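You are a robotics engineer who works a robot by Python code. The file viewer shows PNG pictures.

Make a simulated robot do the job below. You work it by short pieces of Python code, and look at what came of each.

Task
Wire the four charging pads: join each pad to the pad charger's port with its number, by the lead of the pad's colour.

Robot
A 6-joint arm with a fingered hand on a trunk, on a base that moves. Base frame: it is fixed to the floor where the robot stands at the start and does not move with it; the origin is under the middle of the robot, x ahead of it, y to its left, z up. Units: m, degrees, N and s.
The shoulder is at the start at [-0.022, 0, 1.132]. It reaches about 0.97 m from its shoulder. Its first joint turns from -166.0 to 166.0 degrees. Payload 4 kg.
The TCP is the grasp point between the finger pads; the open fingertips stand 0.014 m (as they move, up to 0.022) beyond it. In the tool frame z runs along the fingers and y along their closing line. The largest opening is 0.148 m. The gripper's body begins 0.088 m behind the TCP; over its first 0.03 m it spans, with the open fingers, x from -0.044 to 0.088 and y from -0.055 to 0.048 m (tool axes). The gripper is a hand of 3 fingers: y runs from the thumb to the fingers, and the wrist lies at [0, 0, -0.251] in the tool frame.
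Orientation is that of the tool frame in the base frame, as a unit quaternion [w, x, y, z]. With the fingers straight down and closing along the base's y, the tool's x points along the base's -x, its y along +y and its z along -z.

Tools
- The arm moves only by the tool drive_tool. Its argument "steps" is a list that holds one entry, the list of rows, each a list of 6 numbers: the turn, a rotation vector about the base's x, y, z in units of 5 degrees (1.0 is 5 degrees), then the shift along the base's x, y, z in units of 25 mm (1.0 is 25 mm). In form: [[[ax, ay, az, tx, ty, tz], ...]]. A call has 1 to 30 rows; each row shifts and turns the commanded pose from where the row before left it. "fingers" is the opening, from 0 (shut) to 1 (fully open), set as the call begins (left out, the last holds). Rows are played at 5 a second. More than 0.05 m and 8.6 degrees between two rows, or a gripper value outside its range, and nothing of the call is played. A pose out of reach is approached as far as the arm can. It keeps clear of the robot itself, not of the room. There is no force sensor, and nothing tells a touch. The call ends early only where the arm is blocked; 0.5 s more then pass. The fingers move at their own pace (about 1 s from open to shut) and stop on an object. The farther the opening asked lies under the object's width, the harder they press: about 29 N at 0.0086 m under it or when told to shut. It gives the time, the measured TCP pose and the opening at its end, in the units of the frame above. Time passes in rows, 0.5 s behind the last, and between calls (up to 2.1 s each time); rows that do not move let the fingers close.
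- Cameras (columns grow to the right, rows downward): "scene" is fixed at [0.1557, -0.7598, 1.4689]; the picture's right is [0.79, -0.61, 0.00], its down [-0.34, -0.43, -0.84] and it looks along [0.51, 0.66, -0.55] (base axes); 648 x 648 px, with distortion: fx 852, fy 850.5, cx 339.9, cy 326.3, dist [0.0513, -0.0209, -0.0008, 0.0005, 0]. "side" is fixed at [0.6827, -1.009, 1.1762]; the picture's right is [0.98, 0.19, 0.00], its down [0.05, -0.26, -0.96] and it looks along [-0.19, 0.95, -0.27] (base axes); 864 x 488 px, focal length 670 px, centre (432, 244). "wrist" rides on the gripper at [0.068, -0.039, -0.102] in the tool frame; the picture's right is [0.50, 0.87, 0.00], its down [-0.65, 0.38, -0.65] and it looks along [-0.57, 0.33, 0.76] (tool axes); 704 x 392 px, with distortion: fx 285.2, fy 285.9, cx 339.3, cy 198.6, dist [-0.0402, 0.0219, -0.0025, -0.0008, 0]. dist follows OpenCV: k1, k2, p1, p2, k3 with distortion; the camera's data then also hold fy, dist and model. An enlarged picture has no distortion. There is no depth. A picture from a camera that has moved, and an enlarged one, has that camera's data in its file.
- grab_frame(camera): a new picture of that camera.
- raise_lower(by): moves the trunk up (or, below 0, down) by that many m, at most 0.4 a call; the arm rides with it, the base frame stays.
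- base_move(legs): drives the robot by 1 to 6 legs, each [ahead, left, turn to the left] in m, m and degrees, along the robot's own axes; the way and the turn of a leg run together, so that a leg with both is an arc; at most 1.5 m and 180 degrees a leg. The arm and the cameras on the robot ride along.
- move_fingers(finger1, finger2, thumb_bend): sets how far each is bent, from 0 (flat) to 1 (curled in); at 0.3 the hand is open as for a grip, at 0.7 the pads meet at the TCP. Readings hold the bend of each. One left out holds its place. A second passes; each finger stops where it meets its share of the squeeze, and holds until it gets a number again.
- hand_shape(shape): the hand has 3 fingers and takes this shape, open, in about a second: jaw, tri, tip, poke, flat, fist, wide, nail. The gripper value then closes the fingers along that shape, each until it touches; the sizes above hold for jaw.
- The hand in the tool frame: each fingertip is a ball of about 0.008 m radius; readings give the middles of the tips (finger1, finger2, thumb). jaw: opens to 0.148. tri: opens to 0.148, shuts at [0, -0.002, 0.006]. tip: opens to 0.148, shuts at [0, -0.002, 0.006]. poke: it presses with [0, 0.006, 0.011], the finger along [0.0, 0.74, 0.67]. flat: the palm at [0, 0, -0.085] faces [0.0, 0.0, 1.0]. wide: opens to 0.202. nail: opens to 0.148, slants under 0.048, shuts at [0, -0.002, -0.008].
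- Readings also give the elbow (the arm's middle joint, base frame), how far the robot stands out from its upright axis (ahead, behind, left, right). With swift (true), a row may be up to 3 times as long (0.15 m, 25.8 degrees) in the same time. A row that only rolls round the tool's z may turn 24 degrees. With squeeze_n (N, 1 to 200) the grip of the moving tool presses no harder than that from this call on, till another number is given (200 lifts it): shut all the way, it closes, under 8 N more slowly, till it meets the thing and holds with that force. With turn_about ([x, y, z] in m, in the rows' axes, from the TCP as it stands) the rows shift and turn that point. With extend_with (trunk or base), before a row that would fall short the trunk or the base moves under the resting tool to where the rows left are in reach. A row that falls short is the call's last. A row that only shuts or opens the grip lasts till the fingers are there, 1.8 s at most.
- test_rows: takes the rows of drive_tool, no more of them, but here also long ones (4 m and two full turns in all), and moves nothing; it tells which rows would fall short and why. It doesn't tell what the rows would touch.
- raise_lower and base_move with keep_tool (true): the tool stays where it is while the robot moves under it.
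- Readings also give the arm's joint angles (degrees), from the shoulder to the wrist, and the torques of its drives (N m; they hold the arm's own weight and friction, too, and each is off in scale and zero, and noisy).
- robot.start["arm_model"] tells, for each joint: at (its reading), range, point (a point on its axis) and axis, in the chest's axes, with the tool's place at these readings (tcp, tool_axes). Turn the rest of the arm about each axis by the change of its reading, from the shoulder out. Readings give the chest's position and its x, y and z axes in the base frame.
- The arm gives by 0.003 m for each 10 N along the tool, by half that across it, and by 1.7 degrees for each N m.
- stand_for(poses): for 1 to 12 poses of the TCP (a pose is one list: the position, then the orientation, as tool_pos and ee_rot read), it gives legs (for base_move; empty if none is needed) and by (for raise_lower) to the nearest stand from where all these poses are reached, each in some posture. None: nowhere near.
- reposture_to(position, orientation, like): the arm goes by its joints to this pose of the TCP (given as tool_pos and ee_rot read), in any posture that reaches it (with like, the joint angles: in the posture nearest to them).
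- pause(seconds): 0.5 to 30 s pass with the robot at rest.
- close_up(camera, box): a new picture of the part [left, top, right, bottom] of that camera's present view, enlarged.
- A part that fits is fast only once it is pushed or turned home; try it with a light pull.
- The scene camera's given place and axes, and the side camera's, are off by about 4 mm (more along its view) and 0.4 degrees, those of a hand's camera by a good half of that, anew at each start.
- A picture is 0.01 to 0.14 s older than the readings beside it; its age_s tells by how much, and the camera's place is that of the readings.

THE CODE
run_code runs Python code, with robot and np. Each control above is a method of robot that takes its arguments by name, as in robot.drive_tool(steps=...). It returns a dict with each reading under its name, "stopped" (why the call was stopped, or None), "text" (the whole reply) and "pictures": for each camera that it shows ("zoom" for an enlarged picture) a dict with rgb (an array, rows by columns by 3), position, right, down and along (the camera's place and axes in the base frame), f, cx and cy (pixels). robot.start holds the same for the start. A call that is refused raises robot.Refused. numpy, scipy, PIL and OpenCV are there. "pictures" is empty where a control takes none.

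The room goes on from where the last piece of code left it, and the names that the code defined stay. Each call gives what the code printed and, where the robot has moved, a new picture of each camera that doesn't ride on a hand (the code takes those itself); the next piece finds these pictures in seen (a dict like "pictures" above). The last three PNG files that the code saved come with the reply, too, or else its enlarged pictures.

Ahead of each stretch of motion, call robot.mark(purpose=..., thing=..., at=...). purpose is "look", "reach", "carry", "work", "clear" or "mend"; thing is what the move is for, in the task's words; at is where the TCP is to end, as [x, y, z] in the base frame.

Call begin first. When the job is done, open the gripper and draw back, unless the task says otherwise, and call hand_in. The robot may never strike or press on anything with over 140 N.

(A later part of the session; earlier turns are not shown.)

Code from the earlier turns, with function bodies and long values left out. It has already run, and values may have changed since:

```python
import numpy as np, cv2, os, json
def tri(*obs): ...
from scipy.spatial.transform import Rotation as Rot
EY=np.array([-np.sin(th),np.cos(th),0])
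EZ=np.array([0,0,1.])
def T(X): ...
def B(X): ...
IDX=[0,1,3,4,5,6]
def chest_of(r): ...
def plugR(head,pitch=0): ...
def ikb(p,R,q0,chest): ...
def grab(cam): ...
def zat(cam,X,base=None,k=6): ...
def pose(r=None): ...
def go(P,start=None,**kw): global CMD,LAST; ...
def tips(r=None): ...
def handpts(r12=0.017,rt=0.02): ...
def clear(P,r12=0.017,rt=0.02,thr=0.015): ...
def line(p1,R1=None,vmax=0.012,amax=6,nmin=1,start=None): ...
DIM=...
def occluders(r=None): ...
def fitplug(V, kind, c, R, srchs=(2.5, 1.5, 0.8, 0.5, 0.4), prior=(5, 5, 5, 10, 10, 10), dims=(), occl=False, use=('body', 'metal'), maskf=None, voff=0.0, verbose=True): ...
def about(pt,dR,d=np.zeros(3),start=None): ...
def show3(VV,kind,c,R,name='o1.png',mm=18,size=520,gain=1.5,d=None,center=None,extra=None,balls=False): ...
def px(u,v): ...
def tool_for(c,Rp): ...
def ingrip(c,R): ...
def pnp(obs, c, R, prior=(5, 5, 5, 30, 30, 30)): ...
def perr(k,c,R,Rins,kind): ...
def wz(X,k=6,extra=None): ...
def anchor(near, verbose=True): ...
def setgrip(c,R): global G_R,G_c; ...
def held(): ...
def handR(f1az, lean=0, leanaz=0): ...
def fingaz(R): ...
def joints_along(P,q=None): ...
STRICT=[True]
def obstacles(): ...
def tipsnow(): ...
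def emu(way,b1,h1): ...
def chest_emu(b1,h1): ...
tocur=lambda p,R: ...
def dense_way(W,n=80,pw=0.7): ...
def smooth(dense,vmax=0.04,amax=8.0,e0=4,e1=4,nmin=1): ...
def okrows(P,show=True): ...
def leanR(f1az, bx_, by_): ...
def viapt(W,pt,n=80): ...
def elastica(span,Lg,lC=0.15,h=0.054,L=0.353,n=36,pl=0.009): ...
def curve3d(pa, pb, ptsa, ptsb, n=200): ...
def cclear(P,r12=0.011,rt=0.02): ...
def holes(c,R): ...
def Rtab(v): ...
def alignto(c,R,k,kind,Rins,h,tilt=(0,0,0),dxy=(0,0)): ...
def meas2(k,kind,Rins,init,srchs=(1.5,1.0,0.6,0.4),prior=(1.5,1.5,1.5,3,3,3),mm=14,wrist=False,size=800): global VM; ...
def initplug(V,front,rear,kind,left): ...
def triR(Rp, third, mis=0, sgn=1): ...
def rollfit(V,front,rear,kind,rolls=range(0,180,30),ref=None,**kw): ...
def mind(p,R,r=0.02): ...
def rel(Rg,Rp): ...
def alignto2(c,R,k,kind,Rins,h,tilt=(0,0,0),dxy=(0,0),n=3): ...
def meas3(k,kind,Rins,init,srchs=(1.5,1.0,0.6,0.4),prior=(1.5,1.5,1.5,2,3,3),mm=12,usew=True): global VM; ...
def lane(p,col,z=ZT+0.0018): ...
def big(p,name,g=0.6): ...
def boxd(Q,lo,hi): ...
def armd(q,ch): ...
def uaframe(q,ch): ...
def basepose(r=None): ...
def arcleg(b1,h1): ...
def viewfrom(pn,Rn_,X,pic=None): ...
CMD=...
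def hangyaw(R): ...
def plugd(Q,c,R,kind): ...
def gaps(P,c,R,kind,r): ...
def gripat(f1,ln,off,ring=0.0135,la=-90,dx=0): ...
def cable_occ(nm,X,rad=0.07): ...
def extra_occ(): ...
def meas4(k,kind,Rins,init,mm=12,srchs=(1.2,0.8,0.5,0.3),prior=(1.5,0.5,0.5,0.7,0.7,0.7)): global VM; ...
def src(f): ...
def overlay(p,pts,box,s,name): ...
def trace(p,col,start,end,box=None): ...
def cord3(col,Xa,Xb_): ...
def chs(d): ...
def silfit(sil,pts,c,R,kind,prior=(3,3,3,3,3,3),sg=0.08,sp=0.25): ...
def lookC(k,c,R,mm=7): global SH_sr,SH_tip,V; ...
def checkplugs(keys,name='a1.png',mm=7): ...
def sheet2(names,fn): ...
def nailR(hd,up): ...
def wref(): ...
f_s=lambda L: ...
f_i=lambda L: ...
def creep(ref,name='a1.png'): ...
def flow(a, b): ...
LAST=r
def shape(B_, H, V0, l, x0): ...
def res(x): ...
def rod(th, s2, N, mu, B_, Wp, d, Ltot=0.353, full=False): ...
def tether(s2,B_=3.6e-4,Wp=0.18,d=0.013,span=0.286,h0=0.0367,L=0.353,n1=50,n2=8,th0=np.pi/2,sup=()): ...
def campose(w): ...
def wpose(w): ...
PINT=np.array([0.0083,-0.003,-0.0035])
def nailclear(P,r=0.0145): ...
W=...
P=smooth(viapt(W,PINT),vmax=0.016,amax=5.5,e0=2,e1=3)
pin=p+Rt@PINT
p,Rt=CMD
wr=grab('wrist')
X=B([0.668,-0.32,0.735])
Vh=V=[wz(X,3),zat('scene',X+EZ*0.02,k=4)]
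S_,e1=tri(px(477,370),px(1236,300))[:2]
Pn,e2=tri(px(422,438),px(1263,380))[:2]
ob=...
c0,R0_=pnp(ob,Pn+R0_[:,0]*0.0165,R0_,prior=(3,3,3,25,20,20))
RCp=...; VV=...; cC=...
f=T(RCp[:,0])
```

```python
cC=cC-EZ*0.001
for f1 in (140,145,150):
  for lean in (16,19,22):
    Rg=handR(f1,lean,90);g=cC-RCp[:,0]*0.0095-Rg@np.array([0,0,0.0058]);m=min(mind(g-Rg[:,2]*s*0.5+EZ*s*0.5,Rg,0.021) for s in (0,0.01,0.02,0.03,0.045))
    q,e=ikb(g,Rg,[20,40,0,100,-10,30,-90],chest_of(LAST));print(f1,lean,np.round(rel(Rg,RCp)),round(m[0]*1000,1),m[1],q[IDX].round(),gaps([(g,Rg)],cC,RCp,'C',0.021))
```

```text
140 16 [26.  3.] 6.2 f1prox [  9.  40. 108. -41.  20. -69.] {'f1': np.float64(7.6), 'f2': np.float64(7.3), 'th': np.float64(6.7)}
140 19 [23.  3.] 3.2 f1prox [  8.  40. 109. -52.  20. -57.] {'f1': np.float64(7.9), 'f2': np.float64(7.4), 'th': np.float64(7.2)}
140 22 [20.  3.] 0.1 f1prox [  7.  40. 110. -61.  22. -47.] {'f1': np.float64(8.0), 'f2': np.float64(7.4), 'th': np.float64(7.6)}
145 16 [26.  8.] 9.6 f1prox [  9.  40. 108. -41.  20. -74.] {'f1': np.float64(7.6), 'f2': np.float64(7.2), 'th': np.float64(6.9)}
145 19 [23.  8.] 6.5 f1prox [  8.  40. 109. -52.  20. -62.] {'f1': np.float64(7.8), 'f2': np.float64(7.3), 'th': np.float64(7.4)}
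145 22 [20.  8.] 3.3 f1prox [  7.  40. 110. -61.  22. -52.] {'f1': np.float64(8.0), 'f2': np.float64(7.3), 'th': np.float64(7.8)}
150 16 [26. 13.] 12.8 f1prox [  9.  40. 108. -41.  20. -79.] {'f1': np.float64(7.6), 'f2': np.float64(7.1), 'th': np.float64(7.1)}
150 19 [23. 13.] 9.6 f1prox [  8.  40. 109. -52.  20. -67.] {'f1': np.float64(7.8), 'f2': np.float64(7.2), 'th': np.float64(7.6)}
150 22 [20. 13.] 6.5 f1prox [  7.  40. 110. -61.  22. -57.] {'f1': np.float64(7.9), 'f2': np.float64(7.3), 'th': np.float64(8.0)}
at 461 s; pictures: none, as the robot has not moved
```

```python
import inspect,time
for f in [go,dense_way,viapt,smooth,line,about,okrows,joints_along,clear,cclear,mind,gaps,gripat,handR,nailR,plugR,setgrip,held,tool_for,lookC,silfit,tipsnow,tether,grab]:
    try:
        print(src(f))
    except Exception as e:
        print(f.__name__,'ERR',e)
```

```text
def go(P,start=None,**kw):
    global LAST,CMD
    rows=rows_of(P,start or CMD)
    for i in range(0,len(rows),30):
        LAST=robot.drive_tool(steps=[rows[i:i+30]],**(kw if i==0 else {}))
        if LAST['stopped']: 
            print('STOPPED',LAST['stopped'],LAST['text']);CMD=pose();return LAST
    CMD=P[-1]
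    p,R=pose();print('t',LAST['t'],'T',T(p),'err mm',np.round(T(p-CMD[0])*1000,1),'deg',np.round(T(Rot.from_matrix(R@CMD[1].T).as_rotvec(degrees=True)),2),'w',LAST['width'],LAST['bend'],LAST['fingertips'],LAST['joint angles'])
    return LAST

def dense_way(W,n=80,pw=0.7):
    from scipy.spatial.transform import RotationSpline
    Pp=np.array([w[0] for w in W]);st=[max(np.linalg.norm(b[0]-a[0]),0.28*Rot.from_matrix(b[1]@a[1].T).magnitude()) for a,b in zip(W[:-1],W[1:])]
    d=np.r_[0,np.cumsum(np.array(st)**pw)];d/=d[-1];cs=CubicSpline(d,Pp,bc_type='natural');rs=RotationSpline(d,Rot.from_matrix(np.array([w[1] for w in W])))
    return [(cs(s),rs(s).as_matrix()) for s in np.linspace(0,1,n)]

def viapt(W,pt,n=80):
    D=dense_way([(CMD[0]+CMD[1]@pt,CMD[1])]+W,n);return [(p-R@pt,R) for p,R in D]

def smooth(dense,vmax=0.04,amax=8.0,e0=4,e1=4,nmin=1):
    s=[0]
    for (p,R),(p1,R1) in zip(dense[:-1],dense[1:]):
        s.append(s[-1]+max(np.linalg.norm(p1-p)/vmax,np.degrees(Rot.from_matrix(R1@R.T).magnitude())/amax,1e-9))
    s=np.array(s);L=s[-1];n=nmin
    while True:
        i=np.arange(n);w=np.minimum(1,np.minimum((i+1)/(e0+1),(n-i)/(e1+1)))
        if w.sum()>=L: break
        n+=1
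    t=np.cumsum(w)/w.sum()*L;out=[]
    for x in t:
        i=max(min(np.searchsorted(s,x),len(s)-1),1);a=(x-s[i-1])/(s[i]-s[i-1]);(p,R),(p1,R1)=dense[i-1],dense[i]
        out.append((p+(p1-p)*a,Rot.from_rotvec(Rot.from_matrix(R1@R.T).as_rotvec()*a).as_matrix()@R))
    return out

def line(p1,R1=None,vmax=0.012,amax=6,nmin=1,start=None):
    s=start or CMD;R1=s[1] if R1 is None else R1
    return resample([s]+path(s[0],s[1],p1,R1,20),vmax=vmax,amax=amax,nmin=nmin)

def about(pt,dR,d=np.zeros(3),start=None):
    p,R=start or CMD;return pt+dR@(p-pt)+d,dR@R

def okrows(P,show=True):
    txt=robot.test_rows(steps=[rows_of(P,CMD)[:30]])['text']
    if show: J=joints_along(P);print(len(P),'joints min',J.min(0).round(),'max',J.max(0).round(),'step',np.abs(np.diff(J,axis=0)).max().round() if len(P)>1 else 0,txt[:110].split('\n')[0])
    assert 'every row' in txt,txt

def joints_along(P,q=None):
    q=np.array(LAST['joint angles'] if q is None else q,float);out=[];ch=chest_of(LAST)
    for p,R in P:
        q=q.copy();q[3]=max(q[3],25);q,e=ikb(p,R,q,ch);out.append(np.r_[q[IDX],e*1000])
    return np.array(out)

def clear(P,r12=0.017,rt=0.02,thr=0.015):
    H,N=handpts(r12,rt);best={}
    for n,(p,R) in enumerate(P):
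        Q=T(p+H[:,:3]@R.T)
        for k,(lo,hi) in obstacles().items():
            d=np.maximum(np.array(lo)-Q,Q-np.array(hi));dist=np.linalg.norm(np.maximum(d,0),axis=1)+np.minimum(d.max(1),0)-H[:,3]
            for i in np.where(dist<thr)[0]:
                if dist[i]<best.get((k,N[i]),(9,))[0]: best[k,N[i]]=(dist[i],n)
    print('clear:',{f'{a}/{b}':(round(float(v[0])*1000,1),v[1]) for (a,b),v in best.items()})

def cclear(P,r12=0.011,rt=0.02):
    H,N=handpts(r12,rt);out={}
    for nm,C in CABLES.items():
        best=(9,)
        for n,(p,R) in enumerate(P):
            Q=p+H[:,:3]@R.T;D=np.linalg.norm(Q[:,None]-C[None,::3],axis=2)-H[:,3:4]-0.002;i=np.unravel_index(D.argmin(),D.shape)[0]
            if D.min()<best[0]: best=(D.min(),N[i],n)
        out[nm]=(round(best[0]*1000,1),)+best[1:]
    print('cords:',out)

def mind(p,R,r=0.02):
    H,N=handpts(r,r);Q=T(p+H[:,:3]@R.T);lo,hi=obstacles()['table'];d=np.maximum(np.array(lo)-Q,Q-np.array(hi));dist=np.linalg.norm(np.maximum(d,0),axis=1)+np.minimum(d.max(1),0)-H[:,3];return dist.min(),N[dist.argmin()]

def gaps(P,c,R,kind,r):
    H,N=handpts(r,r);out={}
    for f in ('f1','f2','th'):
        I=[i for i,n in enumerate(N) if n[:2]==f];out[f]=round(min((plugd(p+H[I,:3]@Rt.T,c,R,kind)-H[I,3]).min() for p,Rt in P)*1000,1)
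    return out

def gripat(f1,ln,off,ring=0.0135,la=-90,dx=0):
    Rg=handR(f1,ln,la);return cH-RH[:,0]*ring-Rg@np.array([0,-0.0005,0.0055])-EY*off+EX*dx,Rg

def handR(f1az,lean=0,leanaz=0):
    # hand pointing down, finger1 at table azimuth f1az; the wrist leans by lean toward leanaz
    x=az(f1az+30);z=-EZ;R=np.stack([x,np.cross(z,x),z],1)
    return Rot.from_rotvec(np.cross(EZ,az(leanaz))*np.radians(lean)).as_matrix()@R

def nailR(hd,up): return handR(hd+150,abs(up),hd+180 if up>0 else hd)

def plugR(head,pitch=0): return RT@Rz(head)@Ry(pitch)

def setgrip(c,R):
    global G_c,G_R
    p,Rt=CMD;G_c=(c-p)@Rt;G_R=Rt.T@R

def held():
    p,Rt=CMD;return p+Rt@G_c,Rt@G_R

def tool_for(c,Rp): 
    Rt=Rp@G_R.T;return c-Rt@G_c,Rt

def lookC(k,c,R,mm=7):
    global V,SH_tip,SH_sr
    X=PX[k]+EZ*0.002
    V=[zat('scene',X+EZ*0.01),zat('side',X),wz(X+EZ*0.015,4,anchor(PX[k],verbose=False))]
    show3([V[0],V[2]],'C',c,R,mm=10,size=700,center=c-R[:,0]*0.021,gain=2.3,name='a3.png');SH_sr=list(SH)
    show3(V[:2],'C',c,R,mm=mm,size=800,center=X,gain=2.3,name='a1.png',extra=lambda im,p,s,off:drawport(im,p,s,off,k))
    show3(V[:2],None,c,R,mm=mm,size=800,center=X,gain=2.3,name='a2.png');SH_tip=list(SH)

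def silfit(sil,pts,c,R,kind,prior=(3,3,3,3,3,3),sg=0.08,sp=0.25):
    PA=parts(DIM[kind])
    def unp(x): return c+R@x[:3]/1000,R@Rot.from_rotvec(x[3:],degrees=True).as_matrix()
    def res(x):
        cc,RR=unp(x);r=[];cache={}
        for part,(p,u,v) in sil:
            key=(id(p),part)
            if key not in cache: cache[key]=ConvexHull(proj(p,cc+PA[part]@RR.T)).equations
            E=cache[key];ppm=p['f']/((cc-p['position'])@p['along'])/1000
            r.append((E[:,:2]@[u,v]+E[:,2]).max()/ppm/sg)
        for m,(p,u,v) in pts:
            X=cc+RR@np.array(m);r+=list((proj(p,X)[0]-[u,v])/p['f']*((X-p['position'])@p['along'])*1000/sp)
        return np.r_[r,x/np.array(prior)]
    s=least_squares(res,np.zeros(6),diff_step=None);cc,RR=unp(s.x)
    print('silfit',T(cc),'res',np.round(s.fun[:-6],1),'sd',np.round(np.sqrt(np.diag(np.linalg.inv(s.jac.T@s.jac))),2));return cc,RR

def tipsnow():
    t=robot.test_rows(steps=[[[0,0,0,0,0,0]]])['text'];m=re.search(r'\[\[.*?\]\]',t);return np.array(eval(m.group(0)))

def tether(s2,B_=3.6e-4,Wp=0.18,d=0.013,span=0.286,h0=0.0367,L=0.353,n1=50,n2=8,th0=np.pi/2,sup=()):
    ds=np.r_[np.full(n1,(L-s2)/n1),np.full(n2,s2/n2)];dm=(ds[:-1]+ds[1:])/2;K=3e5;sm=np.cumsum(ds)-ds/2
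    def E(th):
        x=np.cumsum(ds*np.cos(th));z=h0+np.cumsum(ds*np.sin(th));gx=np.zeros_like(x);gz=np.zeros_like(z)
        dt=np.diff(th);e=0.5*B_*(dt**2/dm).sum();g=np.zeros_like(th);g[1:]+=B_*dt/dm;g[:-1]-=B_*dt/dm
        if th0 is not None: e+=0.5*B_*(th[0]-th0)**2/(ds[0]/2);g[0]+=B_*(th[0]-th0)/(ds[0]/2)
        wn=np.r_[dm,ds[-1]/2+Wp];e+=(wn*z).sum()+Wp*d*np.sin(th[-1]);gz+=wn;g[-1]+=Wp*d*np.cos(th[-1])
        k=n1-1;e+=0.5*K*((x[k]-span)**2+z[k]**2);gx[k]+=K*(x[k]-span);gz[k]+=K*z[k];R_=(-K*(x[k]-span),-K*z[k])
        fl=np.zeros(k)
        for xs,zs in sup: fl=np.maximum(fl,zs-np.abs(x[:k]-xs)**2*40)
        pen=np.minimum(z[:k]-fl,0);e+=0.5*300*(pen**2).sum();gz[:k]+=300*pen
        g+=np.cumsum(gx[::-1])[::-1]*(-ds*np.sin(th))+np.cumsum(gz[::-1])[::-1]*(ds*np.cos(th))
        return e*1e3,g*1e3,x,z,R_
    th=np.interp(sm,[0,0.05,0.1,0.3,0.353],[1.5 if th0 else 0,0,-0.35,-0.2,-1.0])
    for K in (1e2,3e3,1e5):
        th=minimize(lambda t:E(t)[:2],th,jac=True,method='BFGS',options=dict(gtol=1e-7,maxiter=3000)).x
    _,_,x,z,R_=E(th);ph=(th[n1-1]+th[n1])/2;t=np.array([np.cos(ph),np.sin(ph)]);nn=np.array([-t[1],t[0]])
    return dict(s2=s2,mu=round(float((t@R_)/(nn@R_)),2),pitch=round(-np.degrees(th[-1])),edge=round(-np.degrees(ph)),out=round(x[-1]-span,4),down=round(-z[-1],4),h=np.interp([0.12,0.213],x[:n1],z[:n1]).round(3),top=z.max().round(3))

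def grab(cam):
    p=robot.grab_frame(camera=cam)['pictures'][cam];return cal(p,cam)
at 461 s; pictures: none, as the robot has not moved
```

```python
from PIL import Image
for nm in ['scene','side','wrist']:
    p=robot.grab_frame(camera=nm)['pictures'][nm]
    Image.fromarray(p['rgb']).resize((p['rgb'].shape[1]*3//2,p['rgb'].shape[0]*3//2),Image.LANCZOS).save(f'{nm}.png')
print(T(CMD[0]),T(cC),Rtab(RCp) if callable(Rtab) else '')
for f in [meas3,meas4,fitplug,show3,wz,zat,anchor,wpose,wref,pnp,px,alignto2,ingrip,perr,checkplugs,cord3,obstacles,handpts,rel,fingaz,triR,hangyaw]:
    try:
        print(src(f))
    except Exception as e:
        print(f.__name__,'ERR',e)
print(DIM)
```

```text
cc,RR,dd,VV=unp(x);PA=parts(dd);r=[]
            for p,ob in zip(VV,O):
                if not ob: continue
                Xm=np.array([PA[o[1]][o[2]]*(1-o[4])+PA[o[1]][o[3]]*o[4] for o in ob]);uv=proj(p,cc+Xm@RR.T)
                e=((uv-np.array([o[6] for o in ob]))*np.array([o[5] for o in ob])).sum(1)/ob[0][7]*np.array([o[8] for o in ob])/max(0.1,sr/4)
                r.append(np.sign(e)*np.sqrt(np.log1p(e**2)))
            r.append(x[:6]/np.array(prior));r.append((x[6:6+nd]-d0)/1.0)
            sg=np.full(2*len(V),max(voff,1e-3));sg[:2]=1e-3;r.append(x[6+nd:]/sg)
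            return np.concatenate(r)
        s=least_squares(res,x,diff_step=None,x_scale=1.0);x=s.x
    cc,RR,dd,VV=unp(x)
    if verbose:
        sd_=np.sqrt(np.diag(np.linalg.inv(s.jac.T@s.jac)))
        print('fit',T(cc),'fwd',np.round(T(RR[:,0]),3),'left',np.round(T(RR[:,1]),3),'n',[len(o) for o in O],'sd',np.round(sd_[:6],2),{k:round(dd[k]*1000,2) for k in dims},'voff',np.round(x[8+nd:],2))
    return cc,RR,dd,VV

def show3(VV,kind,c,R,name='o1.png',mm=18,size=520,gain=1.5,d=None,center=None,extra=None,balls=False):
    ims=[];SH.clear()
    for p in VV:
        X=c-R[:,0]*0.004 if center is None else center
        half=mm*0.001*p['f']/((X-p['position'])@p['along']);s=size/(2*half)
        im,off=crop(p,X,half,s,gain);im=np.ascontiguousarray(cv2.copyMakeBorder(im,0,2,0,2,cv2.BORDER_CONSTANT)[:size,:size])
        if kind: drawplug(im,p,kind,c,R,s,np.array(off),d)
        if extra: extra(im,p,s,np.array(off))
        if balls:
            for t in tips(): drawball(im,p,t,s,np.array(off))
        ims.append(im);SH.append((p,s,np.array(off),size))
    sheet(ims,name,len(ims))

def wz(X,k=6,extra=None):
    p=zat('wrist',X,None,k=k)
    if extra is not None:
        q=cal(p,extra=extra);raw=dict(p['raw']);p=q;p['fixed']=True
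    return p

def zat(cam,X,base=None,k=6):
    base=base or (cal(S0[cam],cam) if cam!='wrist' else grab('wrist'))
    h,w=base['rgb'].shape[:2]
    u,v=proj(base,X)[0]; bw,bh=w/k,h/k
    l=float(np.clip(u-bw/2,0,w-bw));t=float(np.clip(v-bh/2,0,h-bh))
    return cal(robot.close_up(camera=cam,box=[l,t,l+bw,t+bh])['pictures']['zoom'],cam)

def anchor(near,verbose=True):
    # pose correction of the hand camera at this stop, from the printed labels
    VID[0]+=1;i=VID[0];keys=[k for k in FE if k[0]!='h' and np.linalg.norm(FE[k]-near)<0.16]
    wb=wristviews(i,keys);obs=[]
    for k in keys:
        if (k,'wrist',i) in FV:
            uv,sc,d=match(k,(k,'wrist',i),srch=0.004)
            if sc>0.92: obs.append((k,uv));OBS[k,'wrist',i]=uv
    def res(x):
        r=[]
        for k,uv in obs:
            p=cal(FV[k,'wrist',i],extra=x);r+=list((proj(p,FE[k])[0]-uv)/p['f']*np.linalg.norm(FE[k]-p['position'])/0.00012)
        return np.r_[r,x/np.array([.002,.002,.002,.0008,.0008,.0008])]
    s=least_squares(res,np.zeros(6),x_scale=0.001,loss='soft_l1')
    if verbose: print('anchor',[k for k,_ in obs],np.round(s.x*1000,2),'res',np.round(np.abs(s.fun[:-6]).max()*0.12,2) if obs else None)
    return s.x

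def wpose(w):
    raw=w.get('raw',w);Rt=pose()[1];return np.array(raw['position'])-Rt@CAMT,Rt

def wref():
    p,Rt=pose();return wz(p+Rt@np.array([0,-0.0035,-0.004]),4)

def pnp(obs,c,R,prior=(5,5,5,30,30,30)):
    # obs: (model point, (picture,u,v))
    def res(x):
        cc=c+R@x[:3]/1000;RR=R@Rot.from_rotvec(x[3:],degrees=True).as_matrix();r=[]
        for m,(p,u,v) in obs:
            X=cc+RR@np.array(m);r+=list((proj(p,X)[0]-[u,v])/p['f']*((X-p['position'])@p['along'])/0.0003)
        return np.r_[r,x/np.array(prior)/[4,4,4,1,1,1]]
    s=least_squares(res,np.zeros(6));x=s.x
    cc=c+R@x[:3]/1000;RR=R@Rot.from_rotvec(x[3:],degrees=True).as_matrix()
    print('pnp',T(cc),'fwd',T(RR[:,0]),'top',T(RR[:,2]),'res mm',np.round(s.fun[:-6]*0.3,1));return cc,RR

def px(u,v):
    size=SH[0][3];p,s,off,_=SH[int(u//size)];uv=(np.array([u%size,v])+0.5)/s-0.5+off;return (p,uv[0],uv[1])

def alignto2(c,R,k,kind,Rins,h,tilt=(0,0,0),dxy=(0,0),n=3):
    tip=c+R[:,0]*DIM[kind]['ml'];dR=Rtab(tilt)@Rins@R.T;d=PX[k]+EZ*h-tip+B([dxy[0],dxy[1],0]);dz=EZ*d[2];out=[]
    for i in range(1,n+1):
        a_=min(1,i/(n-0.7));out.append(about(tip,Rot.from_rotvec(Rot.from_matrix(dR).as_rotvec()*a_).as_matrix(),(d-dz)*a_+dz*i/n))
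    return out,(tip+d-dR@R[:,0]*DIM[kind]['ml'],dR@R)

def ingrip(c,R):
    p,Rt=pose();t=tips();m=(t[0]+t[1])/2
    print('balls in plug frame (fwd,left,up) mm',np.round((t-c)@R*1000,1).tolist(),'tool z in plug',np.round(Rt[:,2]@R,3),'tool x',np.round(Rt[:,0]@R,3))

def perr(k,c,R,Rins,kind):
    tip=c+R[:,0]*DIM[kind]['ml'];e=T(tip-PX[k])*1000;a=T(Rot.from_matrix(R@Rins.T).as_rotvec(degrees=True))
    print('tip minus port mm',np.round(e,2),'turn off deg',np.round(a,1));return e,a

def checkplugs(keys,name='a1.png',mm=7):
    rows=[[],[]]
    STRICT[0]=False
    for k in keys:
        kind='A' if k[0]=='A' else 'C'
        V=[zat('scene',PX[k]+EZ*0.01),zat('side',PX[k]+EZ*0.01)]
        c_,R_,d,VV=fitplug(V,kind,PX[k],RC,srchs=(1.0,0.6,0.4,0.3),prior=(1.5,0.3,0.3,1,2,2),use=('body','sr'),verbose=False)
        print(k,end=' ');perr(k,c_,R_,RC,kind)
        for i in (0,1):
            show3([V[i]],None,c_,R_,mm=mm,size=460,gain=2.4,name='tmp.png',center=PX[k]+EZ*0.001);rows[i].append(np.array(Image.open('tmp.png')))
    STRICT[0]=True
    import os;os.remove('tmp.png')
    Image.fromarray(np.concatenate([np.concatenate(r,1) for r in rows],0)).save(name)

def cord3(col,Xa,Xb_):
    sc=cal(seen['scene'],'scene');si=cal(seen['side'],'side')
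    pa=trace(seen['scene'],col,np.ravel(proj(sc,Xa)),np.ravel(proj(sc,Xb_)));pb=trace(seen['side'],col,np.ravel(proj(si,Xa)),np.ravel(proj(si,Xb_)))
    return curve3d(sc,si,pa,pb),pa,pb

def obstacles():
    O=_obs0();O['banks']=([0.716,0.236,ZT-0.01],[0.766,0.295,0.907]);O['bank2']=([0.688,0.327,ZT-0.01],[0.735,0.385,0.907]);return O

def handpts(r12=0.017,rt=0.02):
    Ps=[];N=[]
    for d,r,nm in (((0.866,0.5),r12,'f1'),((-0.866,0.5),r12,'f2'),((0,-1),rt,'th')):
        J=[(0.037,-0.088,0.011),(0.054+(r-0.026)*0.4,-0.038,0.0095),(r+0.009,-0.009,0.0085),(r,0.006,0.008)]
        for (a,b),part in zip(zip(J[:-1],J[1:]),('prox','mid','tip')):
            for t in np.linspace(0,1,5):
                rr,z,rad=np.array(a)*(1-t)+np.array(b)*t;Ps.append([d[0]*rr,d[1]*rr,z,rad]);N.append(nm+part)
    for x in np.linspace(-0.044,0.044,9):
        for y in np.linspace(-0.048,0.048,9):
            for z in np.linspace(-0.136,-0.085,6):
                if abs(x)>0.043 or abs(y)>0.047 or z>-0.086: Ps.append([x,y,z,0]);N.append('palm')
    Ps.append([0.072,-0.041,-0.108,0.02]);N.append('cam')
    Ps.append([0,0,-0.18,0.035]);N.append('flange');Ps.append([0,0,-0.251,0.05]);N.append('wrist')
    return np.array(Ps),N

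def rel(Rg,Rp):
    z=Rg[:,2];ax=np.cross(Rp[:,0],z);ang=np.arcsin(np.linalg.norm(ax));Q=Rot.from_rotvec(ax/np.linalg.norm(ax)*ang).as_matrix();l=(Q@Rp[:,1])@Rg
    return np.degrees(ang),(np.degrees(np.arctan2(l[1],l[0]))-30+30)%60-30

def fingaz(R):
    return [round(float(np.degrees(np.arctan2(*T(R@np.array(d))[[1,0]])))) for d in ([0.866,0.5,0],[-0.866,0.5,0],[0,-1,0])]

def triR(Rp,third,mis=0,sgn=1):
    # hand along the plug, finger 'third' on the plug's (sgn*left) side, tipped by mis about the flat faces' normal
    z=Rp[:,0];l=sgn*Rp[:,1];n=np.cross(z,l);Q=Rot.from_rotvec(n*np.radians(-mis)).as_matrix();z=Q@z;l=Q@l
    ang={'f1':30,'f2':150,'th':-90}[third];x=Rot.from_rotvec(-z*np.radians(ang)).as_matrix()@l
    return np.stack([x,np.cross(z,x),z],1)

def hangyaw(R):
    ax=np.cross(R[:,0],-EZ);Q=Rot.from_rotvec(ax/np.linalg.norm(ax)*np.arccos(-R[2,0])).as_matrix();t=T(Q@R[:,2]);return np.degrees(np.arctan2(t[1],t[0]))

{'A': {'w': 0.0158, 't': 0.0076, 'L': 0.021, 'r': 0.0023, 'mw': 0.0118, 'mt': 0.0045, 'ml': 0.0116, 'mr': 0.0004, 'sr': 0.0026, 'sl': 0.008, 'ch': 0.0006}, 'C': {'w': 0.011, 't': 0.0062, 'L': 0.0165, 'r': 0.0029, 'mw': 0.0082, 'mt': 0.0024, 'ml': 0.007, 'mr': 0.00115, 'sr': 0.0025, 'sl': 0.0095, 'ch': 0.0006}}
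at 461 s; pictures: scene.png, side.png, wrist.png
```

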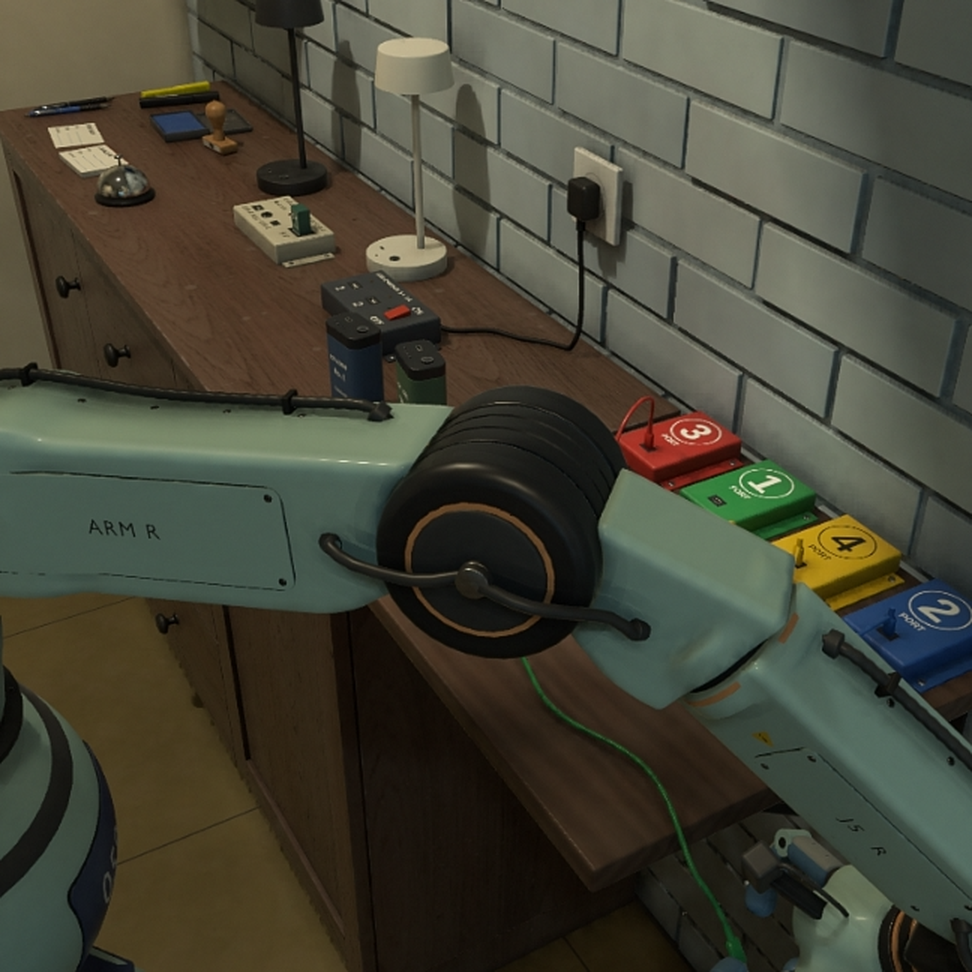

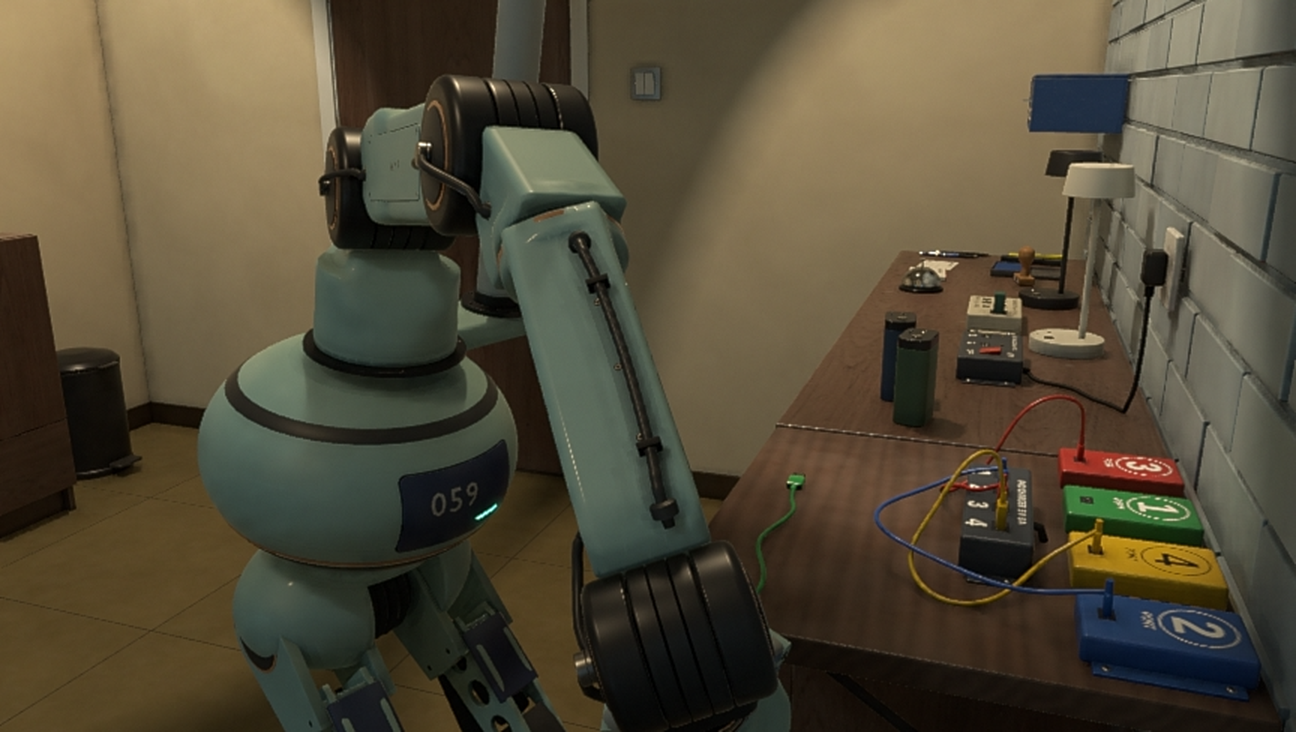

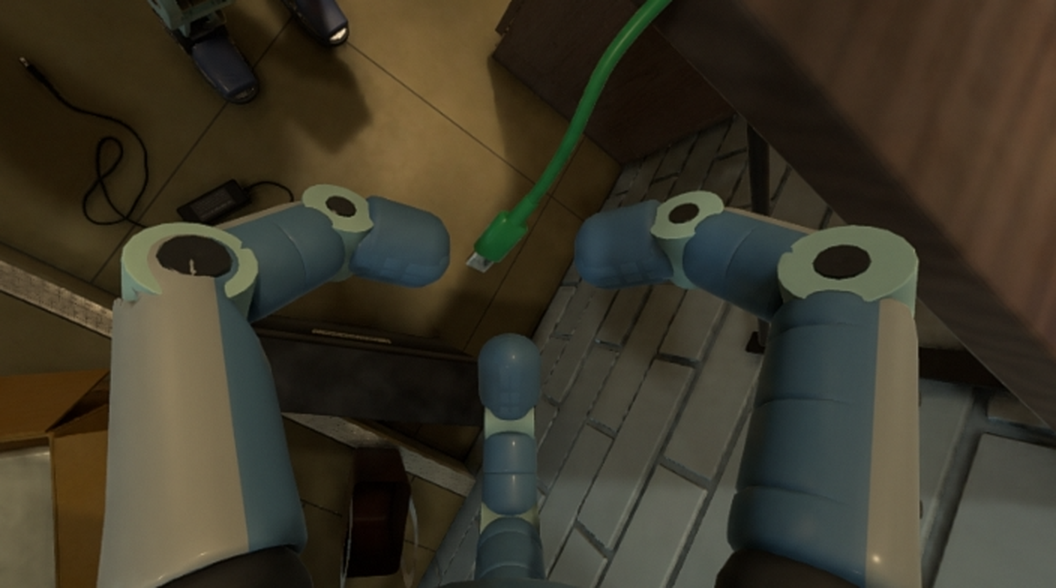

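```python
print(T(CMD[0]),T(cC),T(RCp[:,0]),T(RCp[:,1]),T(RCp[:,2]))
Rg=handR(148,19,90)
print(rel(Rg,RCp),fingaz(Rg))
g=cC-RCp[:,0]*0.0095-Rg@np.array([0,0,0.0058])
print('g',T(g),mind(g,Rg,0.019),mind(g,Rg,0.011))
hov=B([0.669,-0.315,0.845])
R0=CMD[1]
Rm=Rot.from_rotvec(Rot.from_matrix(Rg@R0.T).as_rotvec()*0.2).as_matrix()@R0
W=[CMD,(B([0.673,-0.352,0.805]),Rm),(hov,Rg)]
P=smooth(dense_way(W),vmax=0.03,amax=8,e0=3,e1=3)
okrows(P);clear(P,0.027,0.03)
# green cord piece
cordC=np.array([B(x) for x in [(0.668,-0.255,0.802),(0.668,-0.268,0.800),(0.668,-0.285,0.788),(0.669,-0.305,0.770),(0.669,-0.321,0.754),(0.669,-0.338,0.735)]])
cc=np.concatenate([np.linspace(a,b,8) for a,b in zip(cordC[:-1],cordC[1:])])
H,N=handpts(0.027,0.03)
for n,(p,R) in enumerate(P):
    Q=p+H[:,:3]@R.T;D=np.linalg.norm(Q[:,None]-cc[None],axis=2)-H[:,3:4]-0.004
    print(n,T(p),fingaz(R),round(D.min()*1000,1),N[np.unravel_index(D.argmin(),D.shape)[0]])
print(np.round((tips()-pose()[0])@pose()[1],4))
```

```text
[ 0.6754 -0.3448  0.7561] [ 0.6693 -0.3379  0.735 ] [ 0.0176 -0.6669 -0.7449] [ 0.9579  0.2248 -0.1786] [ 0.2866 -0.7104  0.6428]
(np.float64(22.858791858842093), np.float64(11.14106972448397)) [149, 27, -92]
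g [ 0.6691 -0.3296  0.7476] (np.float64(0.008492768228320052), 'f1prox') (np.float64(0.009295551465394694), 'f1prox')
16 joints min [  7.  27.  56. -36.  28. -91.   0.] max [ 27.  66. 112.  27.  88. -67.   0.] step 7.0 every row is in reach
clear: {}
0 [ 0.6752 -0.3458  0.7613] [61, -42, -170] 9.6 f1tip
1 [ 0.6747 -0.3478  0.7719] [66, -39, -167] 14.4 f1tip
2 [ 0.6739 -0.3502  0.7871] [72, -35, -162] 23.4 f1tip
3 [ 0.6731 -0.3519  0.8036] [80, -30, -156] 33.9 f1tip
4 [ 0.6724 -0.3517  0.8152] [87, -25, -150] 40.2 f1tip
5 [ 0.6719 -0.3501  0.8234] [95, -20, -143] 43.6 f1tip
6 [ 0.6714 -0.3477  0.8294] [101, -15, -137] 45.4 f1tip
7 [ 0.671  -0.3446  0.8338] [108, -10, -130] 46.3 f1tip
8 [ 0.6707 -0.341   0.8372] [114, -4, -124] 46.5 f1tip
9 [ 0.6703 -0.337   0.8396] [121, 1, -118] 46.2 f1tip
10 [ 0.67   -0.3326  0.8415] [127, 7, -112] 45.4 f1tip
11 [ 0.6697 -0.3279  0.8428] [133, 12, -106] 44.4 f1tip
12 [ 0.6694 -0.323   0.8438] [140, 18, -101] 43.3 f1tip
13 [ 0.6692 -0.3191  0.8444] [144, 22, -96] 42.4 f1tip
14 [ 0.6691 -0.3164  0.8448] [148, 25, -94] 41.8 f1tip
15 [ 0.669 -0.315  0.845] [149, 27, -92] 41.4 f1tip
[[ 0.0248  0.0134 -0.0084]
 [-0.0241  0.0134 -0.009 ]
 [-0.0004 -0.0288 -0.0083]]
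at 461 s; pictures: scene, side
```

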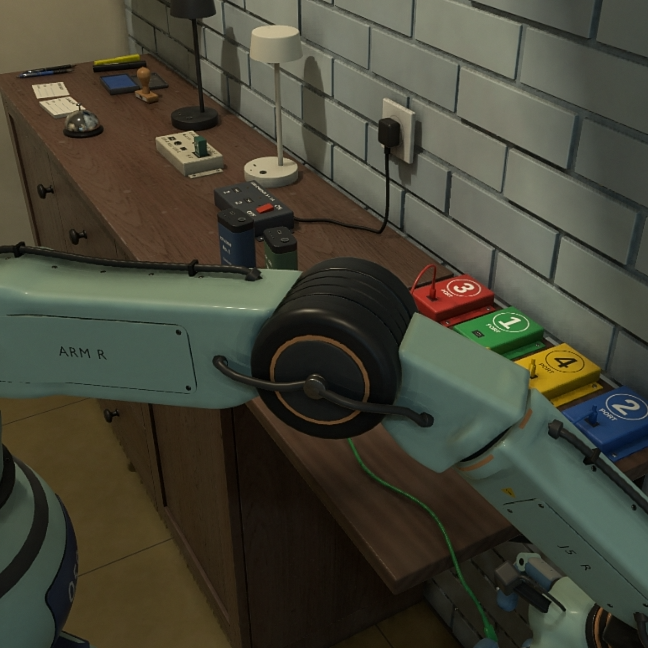

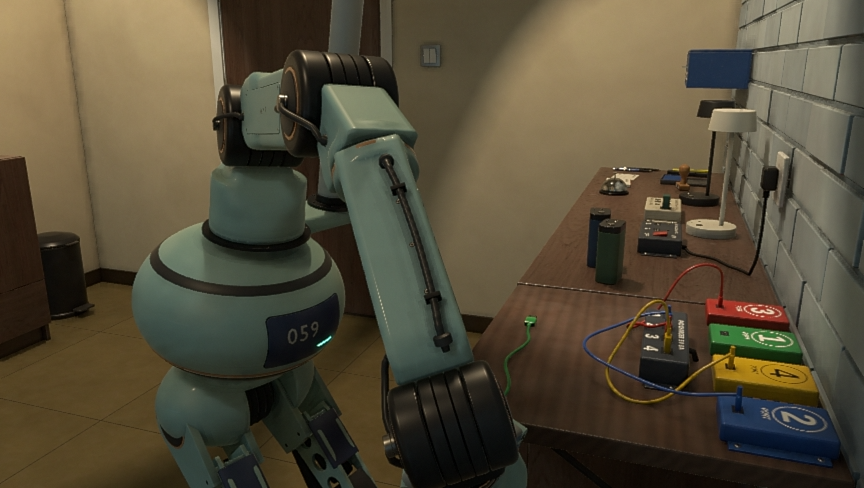

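```python
robot.mark(purpose='reach',thing='small plug of the green lead',at=[float(x) for x in g])
go(P)
LAST=robot.hand_shape(shape='jaw')
print(T(tips()))
w=grab('wrist')
Image.fromarray(w['rgb']).resize((1056,588),Image.LANCZOS).save('wrist.png')
```

```text
t 465.5 T [ 0.6686 -0.3166  0.8443] err mm [-0.4 -1.6 -0.7] deg [-0.05  0.45 -0.07] w 0.039 [0.64, 0.64, 0.52] [[0.0248, 0.0134, -0.0084], [-0.0241, 0.0134, -0.009], [-0.0004, -0.0288, -0.0083]] [6.7, 27.3, 0.0, 111.9, -36.2, 28.3, -81.2]
[[ 0.6    -0.2787  0.8252]
 [ 0.7395 -0.2826  0.8255]
 [ 0.6662 -0.3951  0.8651]]
at 466 s; pictures: scene, side, wrist.png
```

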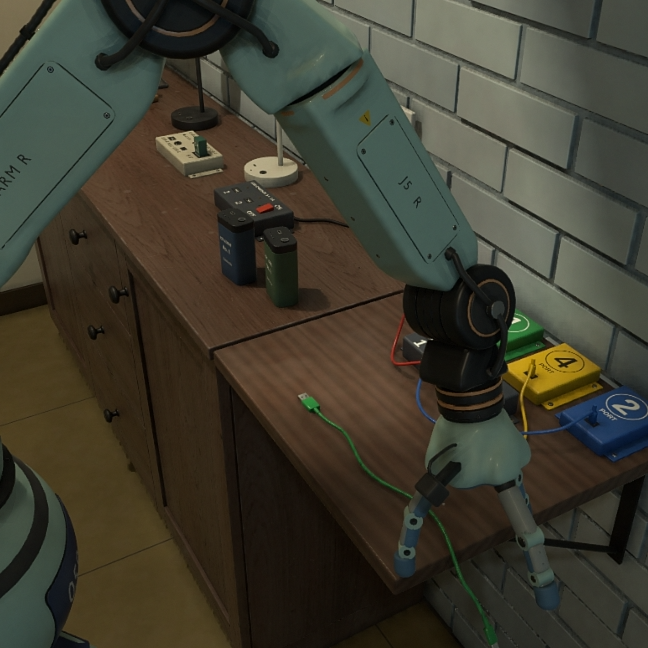

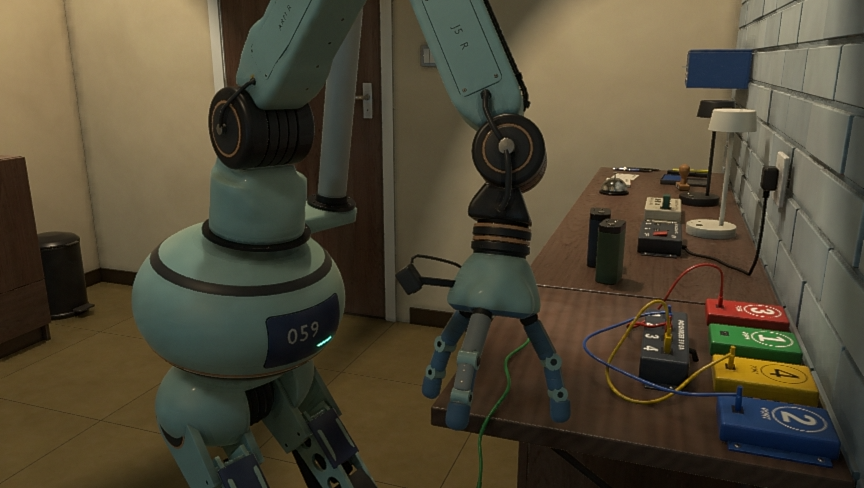

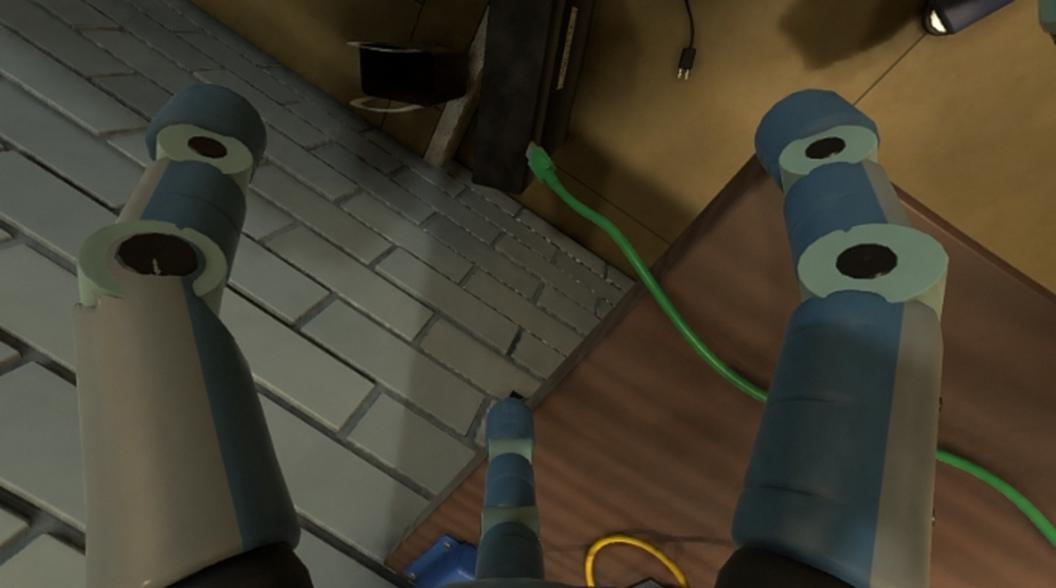

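```python
V=[zat('scene',cC),wz(cC,6)]
STRICT[0]=False
c1,R1,d,VV=fitplug(V,'C',cC,RCp,srchs=(2.5,1.5,0.8,0.5),prior=(3,3,3,10,10,10))
show3(V,'C',c1,R1,mm=20,size=700,gain=2.0,name='a1.png',center=c1-R1[:,0]*0.008)
show3(V,None,c1,R1,mm=20,size=700,gain=2.0,name='a2.png',center=c1-R1[:,0]*0.008)
print(T(c1-cC)*1000,T(R1[:,0]),T(R1[:,1]))
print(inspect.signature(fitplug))
```

```text
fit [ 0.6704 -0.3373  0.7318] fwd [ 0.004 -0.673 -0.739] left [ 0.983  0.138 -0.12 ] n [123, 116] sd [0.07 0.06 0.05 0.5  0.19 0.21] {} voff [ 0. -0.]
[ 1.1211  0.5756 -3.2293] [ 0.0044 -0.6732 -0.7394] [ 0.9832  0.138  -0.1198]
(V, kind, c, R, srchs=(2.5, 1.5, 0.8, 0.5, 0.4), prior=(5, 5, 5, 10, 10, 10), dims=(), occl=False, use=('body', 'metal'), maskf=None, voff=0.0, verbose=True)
at 466 s; pictures: a1.png, a2.png
```

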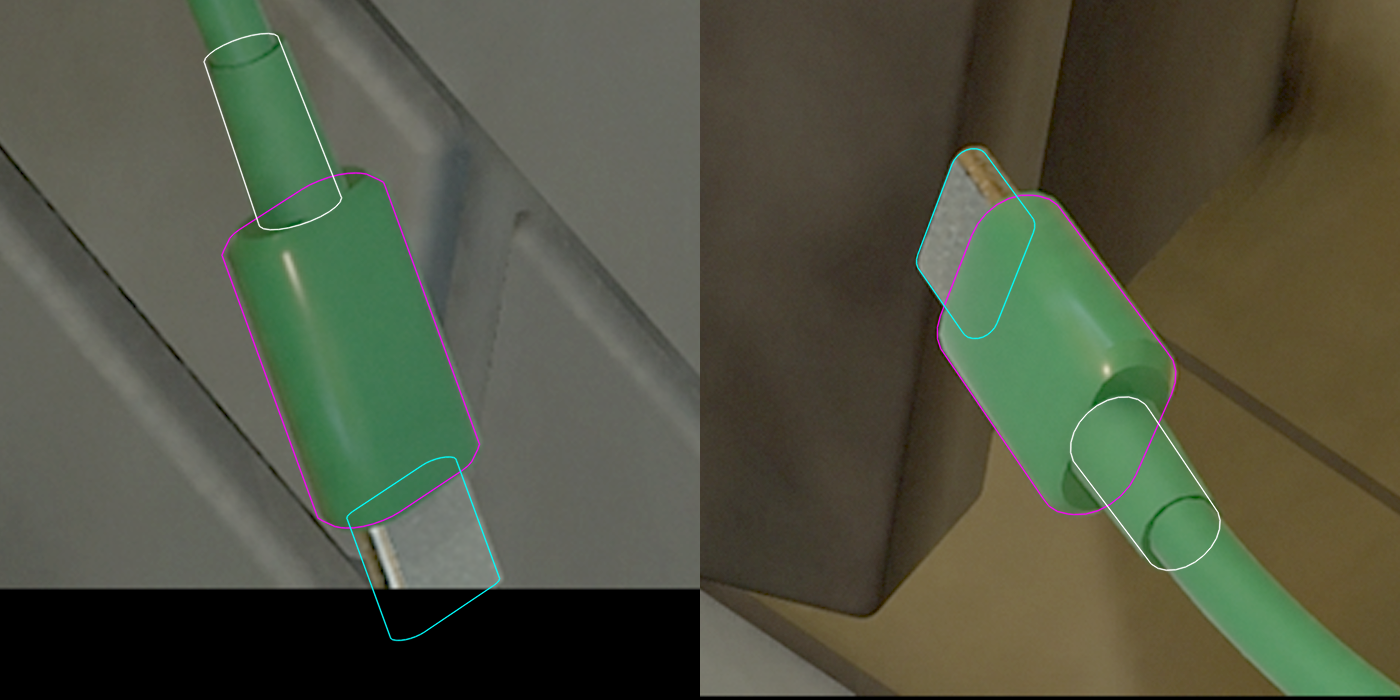

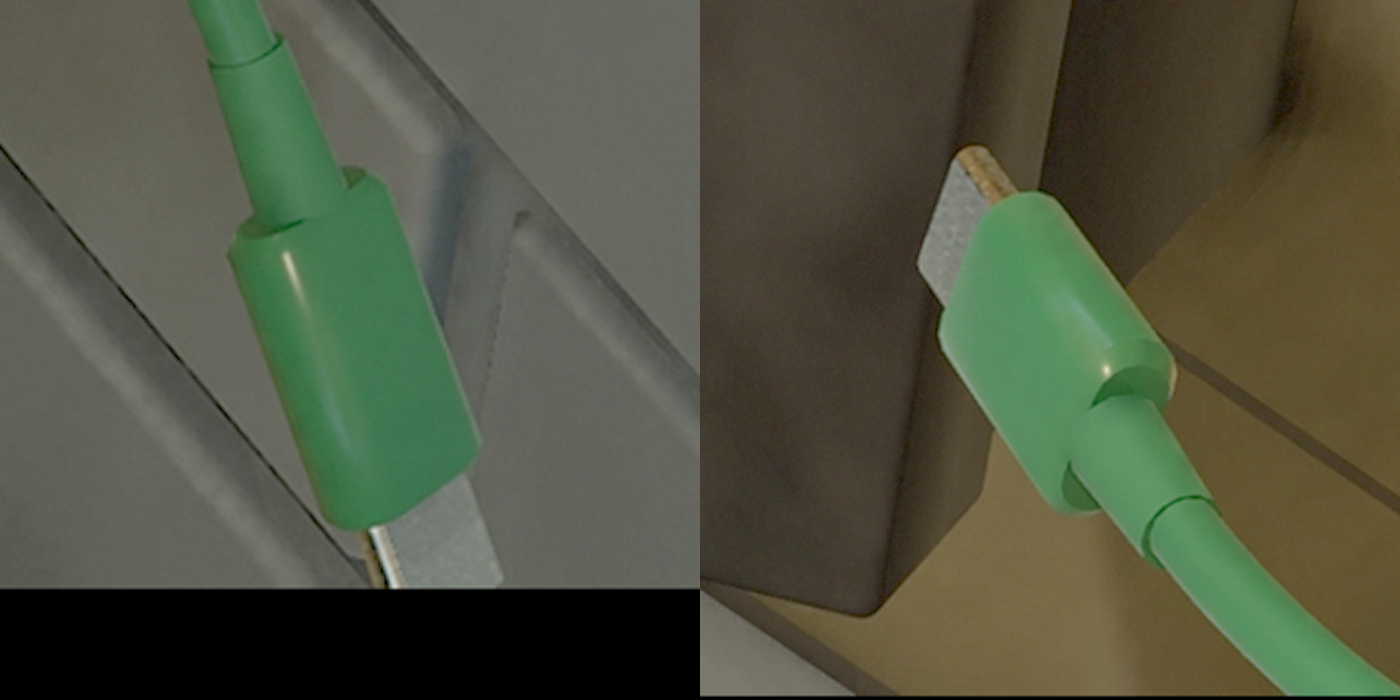

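```python
cC,RCp=c1,R1
for f1 in (138,142,146,150):
    for ln in (17,19,21):
        Rg=handR(f1,ln,90);g=cC-RCp[:,0]*0.0105-Rg@np.array([0,0,0.0058])
        print(f1,ln,np.round(rel(Rg,RCp),1),[ (round(mind(g,Rg,r)[0]*1000,1),mind(g,Rg,r)[1]) for r in (0.019,0.011)],gaps([(g+EZ*h,Rg) for h in (0,0.005,0.01,0.02)],cC,RCp,'C',0.019))
```

```text
138 17 [25.3  7.4] [(np.float64(3.3), 'f1prox'), (np.float64(4.4), 'f1prox')] {'f1': np.float64(3.3), 'f2': np.float64(4.7), 'th': np.float64(5.2)}
138 19 [23.3  7.4] [(np.float64(1.4), 'f1prox'), (np.float64(2.4), 'f1prox')] {'f1': np.float64(3.2), 'f2': np.float64(4.7), 'th': np.float64(5.5)}
138 21 [21.3  7.4] [(np.float64(-1.0), 'f1prox'), (np.float64(-0.5), 'f1prox')] {'f1': np.float64(3.1), 'f2': np.float64(4.7), 'th': np.float64(5.7)}
142 17 [25.3 11.4] [(np.float64(5.6), 'f1prox'), (np.float64(6.5), 'f1prox')] {'f1': np.float64(3.6), 'f2': np.float64(4.4), 'th': np.float64(5.4)}
142 19 [23.3 11.4] [(np.float64(3.6), 'f1prox'), (np.float64(4.5), 'f1prox')] {'f1': np.float64(3.4), 'f2': np.float64(4.4), 'th': np.float64(5.6)}
142 21 [21.3 11.4] [(np.float64(1.1), 'f1prox'), (np.float64(1.6), 'f1prox')] {'f1': np.float64(3.3), 'f2': np.float64(4.5), 'th': np.float64(5.9)}
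146 17 [25.3 15.4] [(np.float64(8.0), 'f1prox'), (np.float64(8.8), 'f1prox')] {'f1': np.float64(3.8), 'f2': np.float64(4.2), 'th': np.float64(5.5)}
146 19 [23.3 15.4] [(np.float64(6.0), 'f1prox'), (np.float64(6.7), 'f1prox')] {'f1': np.float64(3.7), 'f2': np.float64(4.2), 'th': np.float64(5.8)}
146 21 [21.3 15.4] [(np.float64(3.3), 'f1prox'), (np.float64(3.8), 'f1prox')] {'f1': np.float64(3.6), 'f2': np.float64(4.2), 'th': np.float64(6.1)}
150 17 [25.3 19.4] [(np.float64(10.5), 'f1prox'), (np.float64(11.2), 'f1prox')] {'f1': np.float64(4.1), 'f2': np.float64(3.9), 'th': np.float64(5.7)}
150 19 [23.3 19.4] [(np.float64(8.4), 'f1prox'), (np.float64(9.0), 'f1prox')] {'f1': np.float64(4.0), 'f2': np.float64(3.9), 'th': np.float64(6.0)}
150 21 [21.3 19.4] [(np.float64(5.7), 'f2prox'), (np.float64(6.1), 'f1prox')] {'f1': np.float64(3.9), 'f2': np.float64(3.9), 'th': np.float64(6.2)}
at 466 s; pictures: none, as the robot has not moved
```

```python
Rg=handR(146,19,90);g=cC-RCp[:,0]*0.0105-Rg@np.array([0,0,0.0058])
W=[CMD,(g+EZ*0.05-EY*0.002,Rg),(g,Rg)]
D=dense_way(W)
P0=[(CMD[0]+(D[6][0]-CMD[0])*a,CMD[1]) for a in (0.1,0.3,0.6,1.0)]
P=P0+smooth([P0[-1]]+D[7:],vmax=0.014,amax=6,e0=1,e1=4)
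okrows(P);clear(P[4:],0.019,0.019,thr=0.012);print(gaps(P[4:],cC,RCp,'C',0.019));print([np.round(T(p),3).tolist() for p,R in P])
go(P,fingers=0.18,squeeze_n=16)
w=wz(cC,3)
V=[zat('scene',cC),wz(cC,4)]
c1,R1,d,VV=fitplug(V[1:],'C',cC,RCp,srchs=(1.5,0.8,0.5),prior=(2,2,2,6,6,6),occl=True)
show3(V,'C',c1,R1,mm=24,size=700,gain=2.0,name='a1.png',center=c1-R1[:,0]*0.008,balls=True)
ingrip(c1,R1)
```

```text
14 joints min [  7.  27. 109. -52.  20. -81.   0.] max [  8.  41. 112. -36.  28. -63.   0.] step 3.0 every row is in reach
clear: {'table/f1prox': (6.0, 9), 'table/f1mid': (11.7, 8), 'table/f2prox': (11.0, 9), 'table/palm': (9.2, 9)}
{'f1': np.float64(3.2), 'f2': np.float64(3.9), 'th': np.float64(5.8)}
[[0.669, -0.315, 0.844], [0.669, -0.316, 0.843], [0.669, -0.317, 0.841], [0.669, -0.318, 0.838], [0.669, -0.32, 0.832], [0.67, -0.324, 0.82], [0.67, -0.328, 0.808], [0.67, -0.33, 0.795], [0.67, -0.331, 0.783], [0.67, -0.331, 0.77], [0.67, -0.33, 0.76], [0.67, -0.329, 0.753], [0.67, -0.329, 0.748], [0.67, -0.328, 0.745]]
t 471.8 T [ 0.6707 -0.33    0.7461] err mm [ 0.3 -1.6  1.1] deg [-0.24 -0.04 -0.09] w 0.0264 [0.63, 0.63, 0.63] [[0.0185, 0.0106, 0.0059], [-0.0182, 0.0109, 0.006], [0.0005, -0.0218, 0.0063]] [7.9, 40.7, 0.0, 108.5, -52.4, 20.3, -62.3]
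Traceback (most recent call last):
  File "code370", line 10, in <module>
    c1,R1,d,VV=fitplug(V[1:],'C',cC,RCp,srchs=(1.5,0.8,0.5),prior=(2,2,2,6,6,6),occl=True)
               ~~~~~~~^^^^^^^^^^^^^^^^^^^^^^^^^^^^^^^^^^^^^^^^^^^^^^^^^^^^^^^^^^^^^^^^^^^^
  File "code30", line 80, in fitplug
    cc,RR,dd,VV=unp(x);O=[edge_obs(p,kind,cc,RR,sr,use,dd,occl,maskf) for p in VV]
                          ~~~~~~~~^^^^^^^^^^^^^^^^^^^^^^^^^^^^^^^^^^^
  File "code120", line 5, in edge_obs
    O=_edge_obs0(p,kind,c,R,srch_mm,use,d,occl,maskf,ming);im=p.get('raw',p)['rgb'];out=[]
  File "code30", line 46, in edge_obs
    v=X-p['position'];dist=np.linalg.norm(v);v/=dist;w=occl[:,:3]-p['position'];al=w@v
                                                       ~~~~^^^^^^
TypeError: 'bool' object is not subscriptable
at 472 s; pictures: scene, side, 2344_zoom.png, 2345_zoom.png, 2347_zoom.png
```

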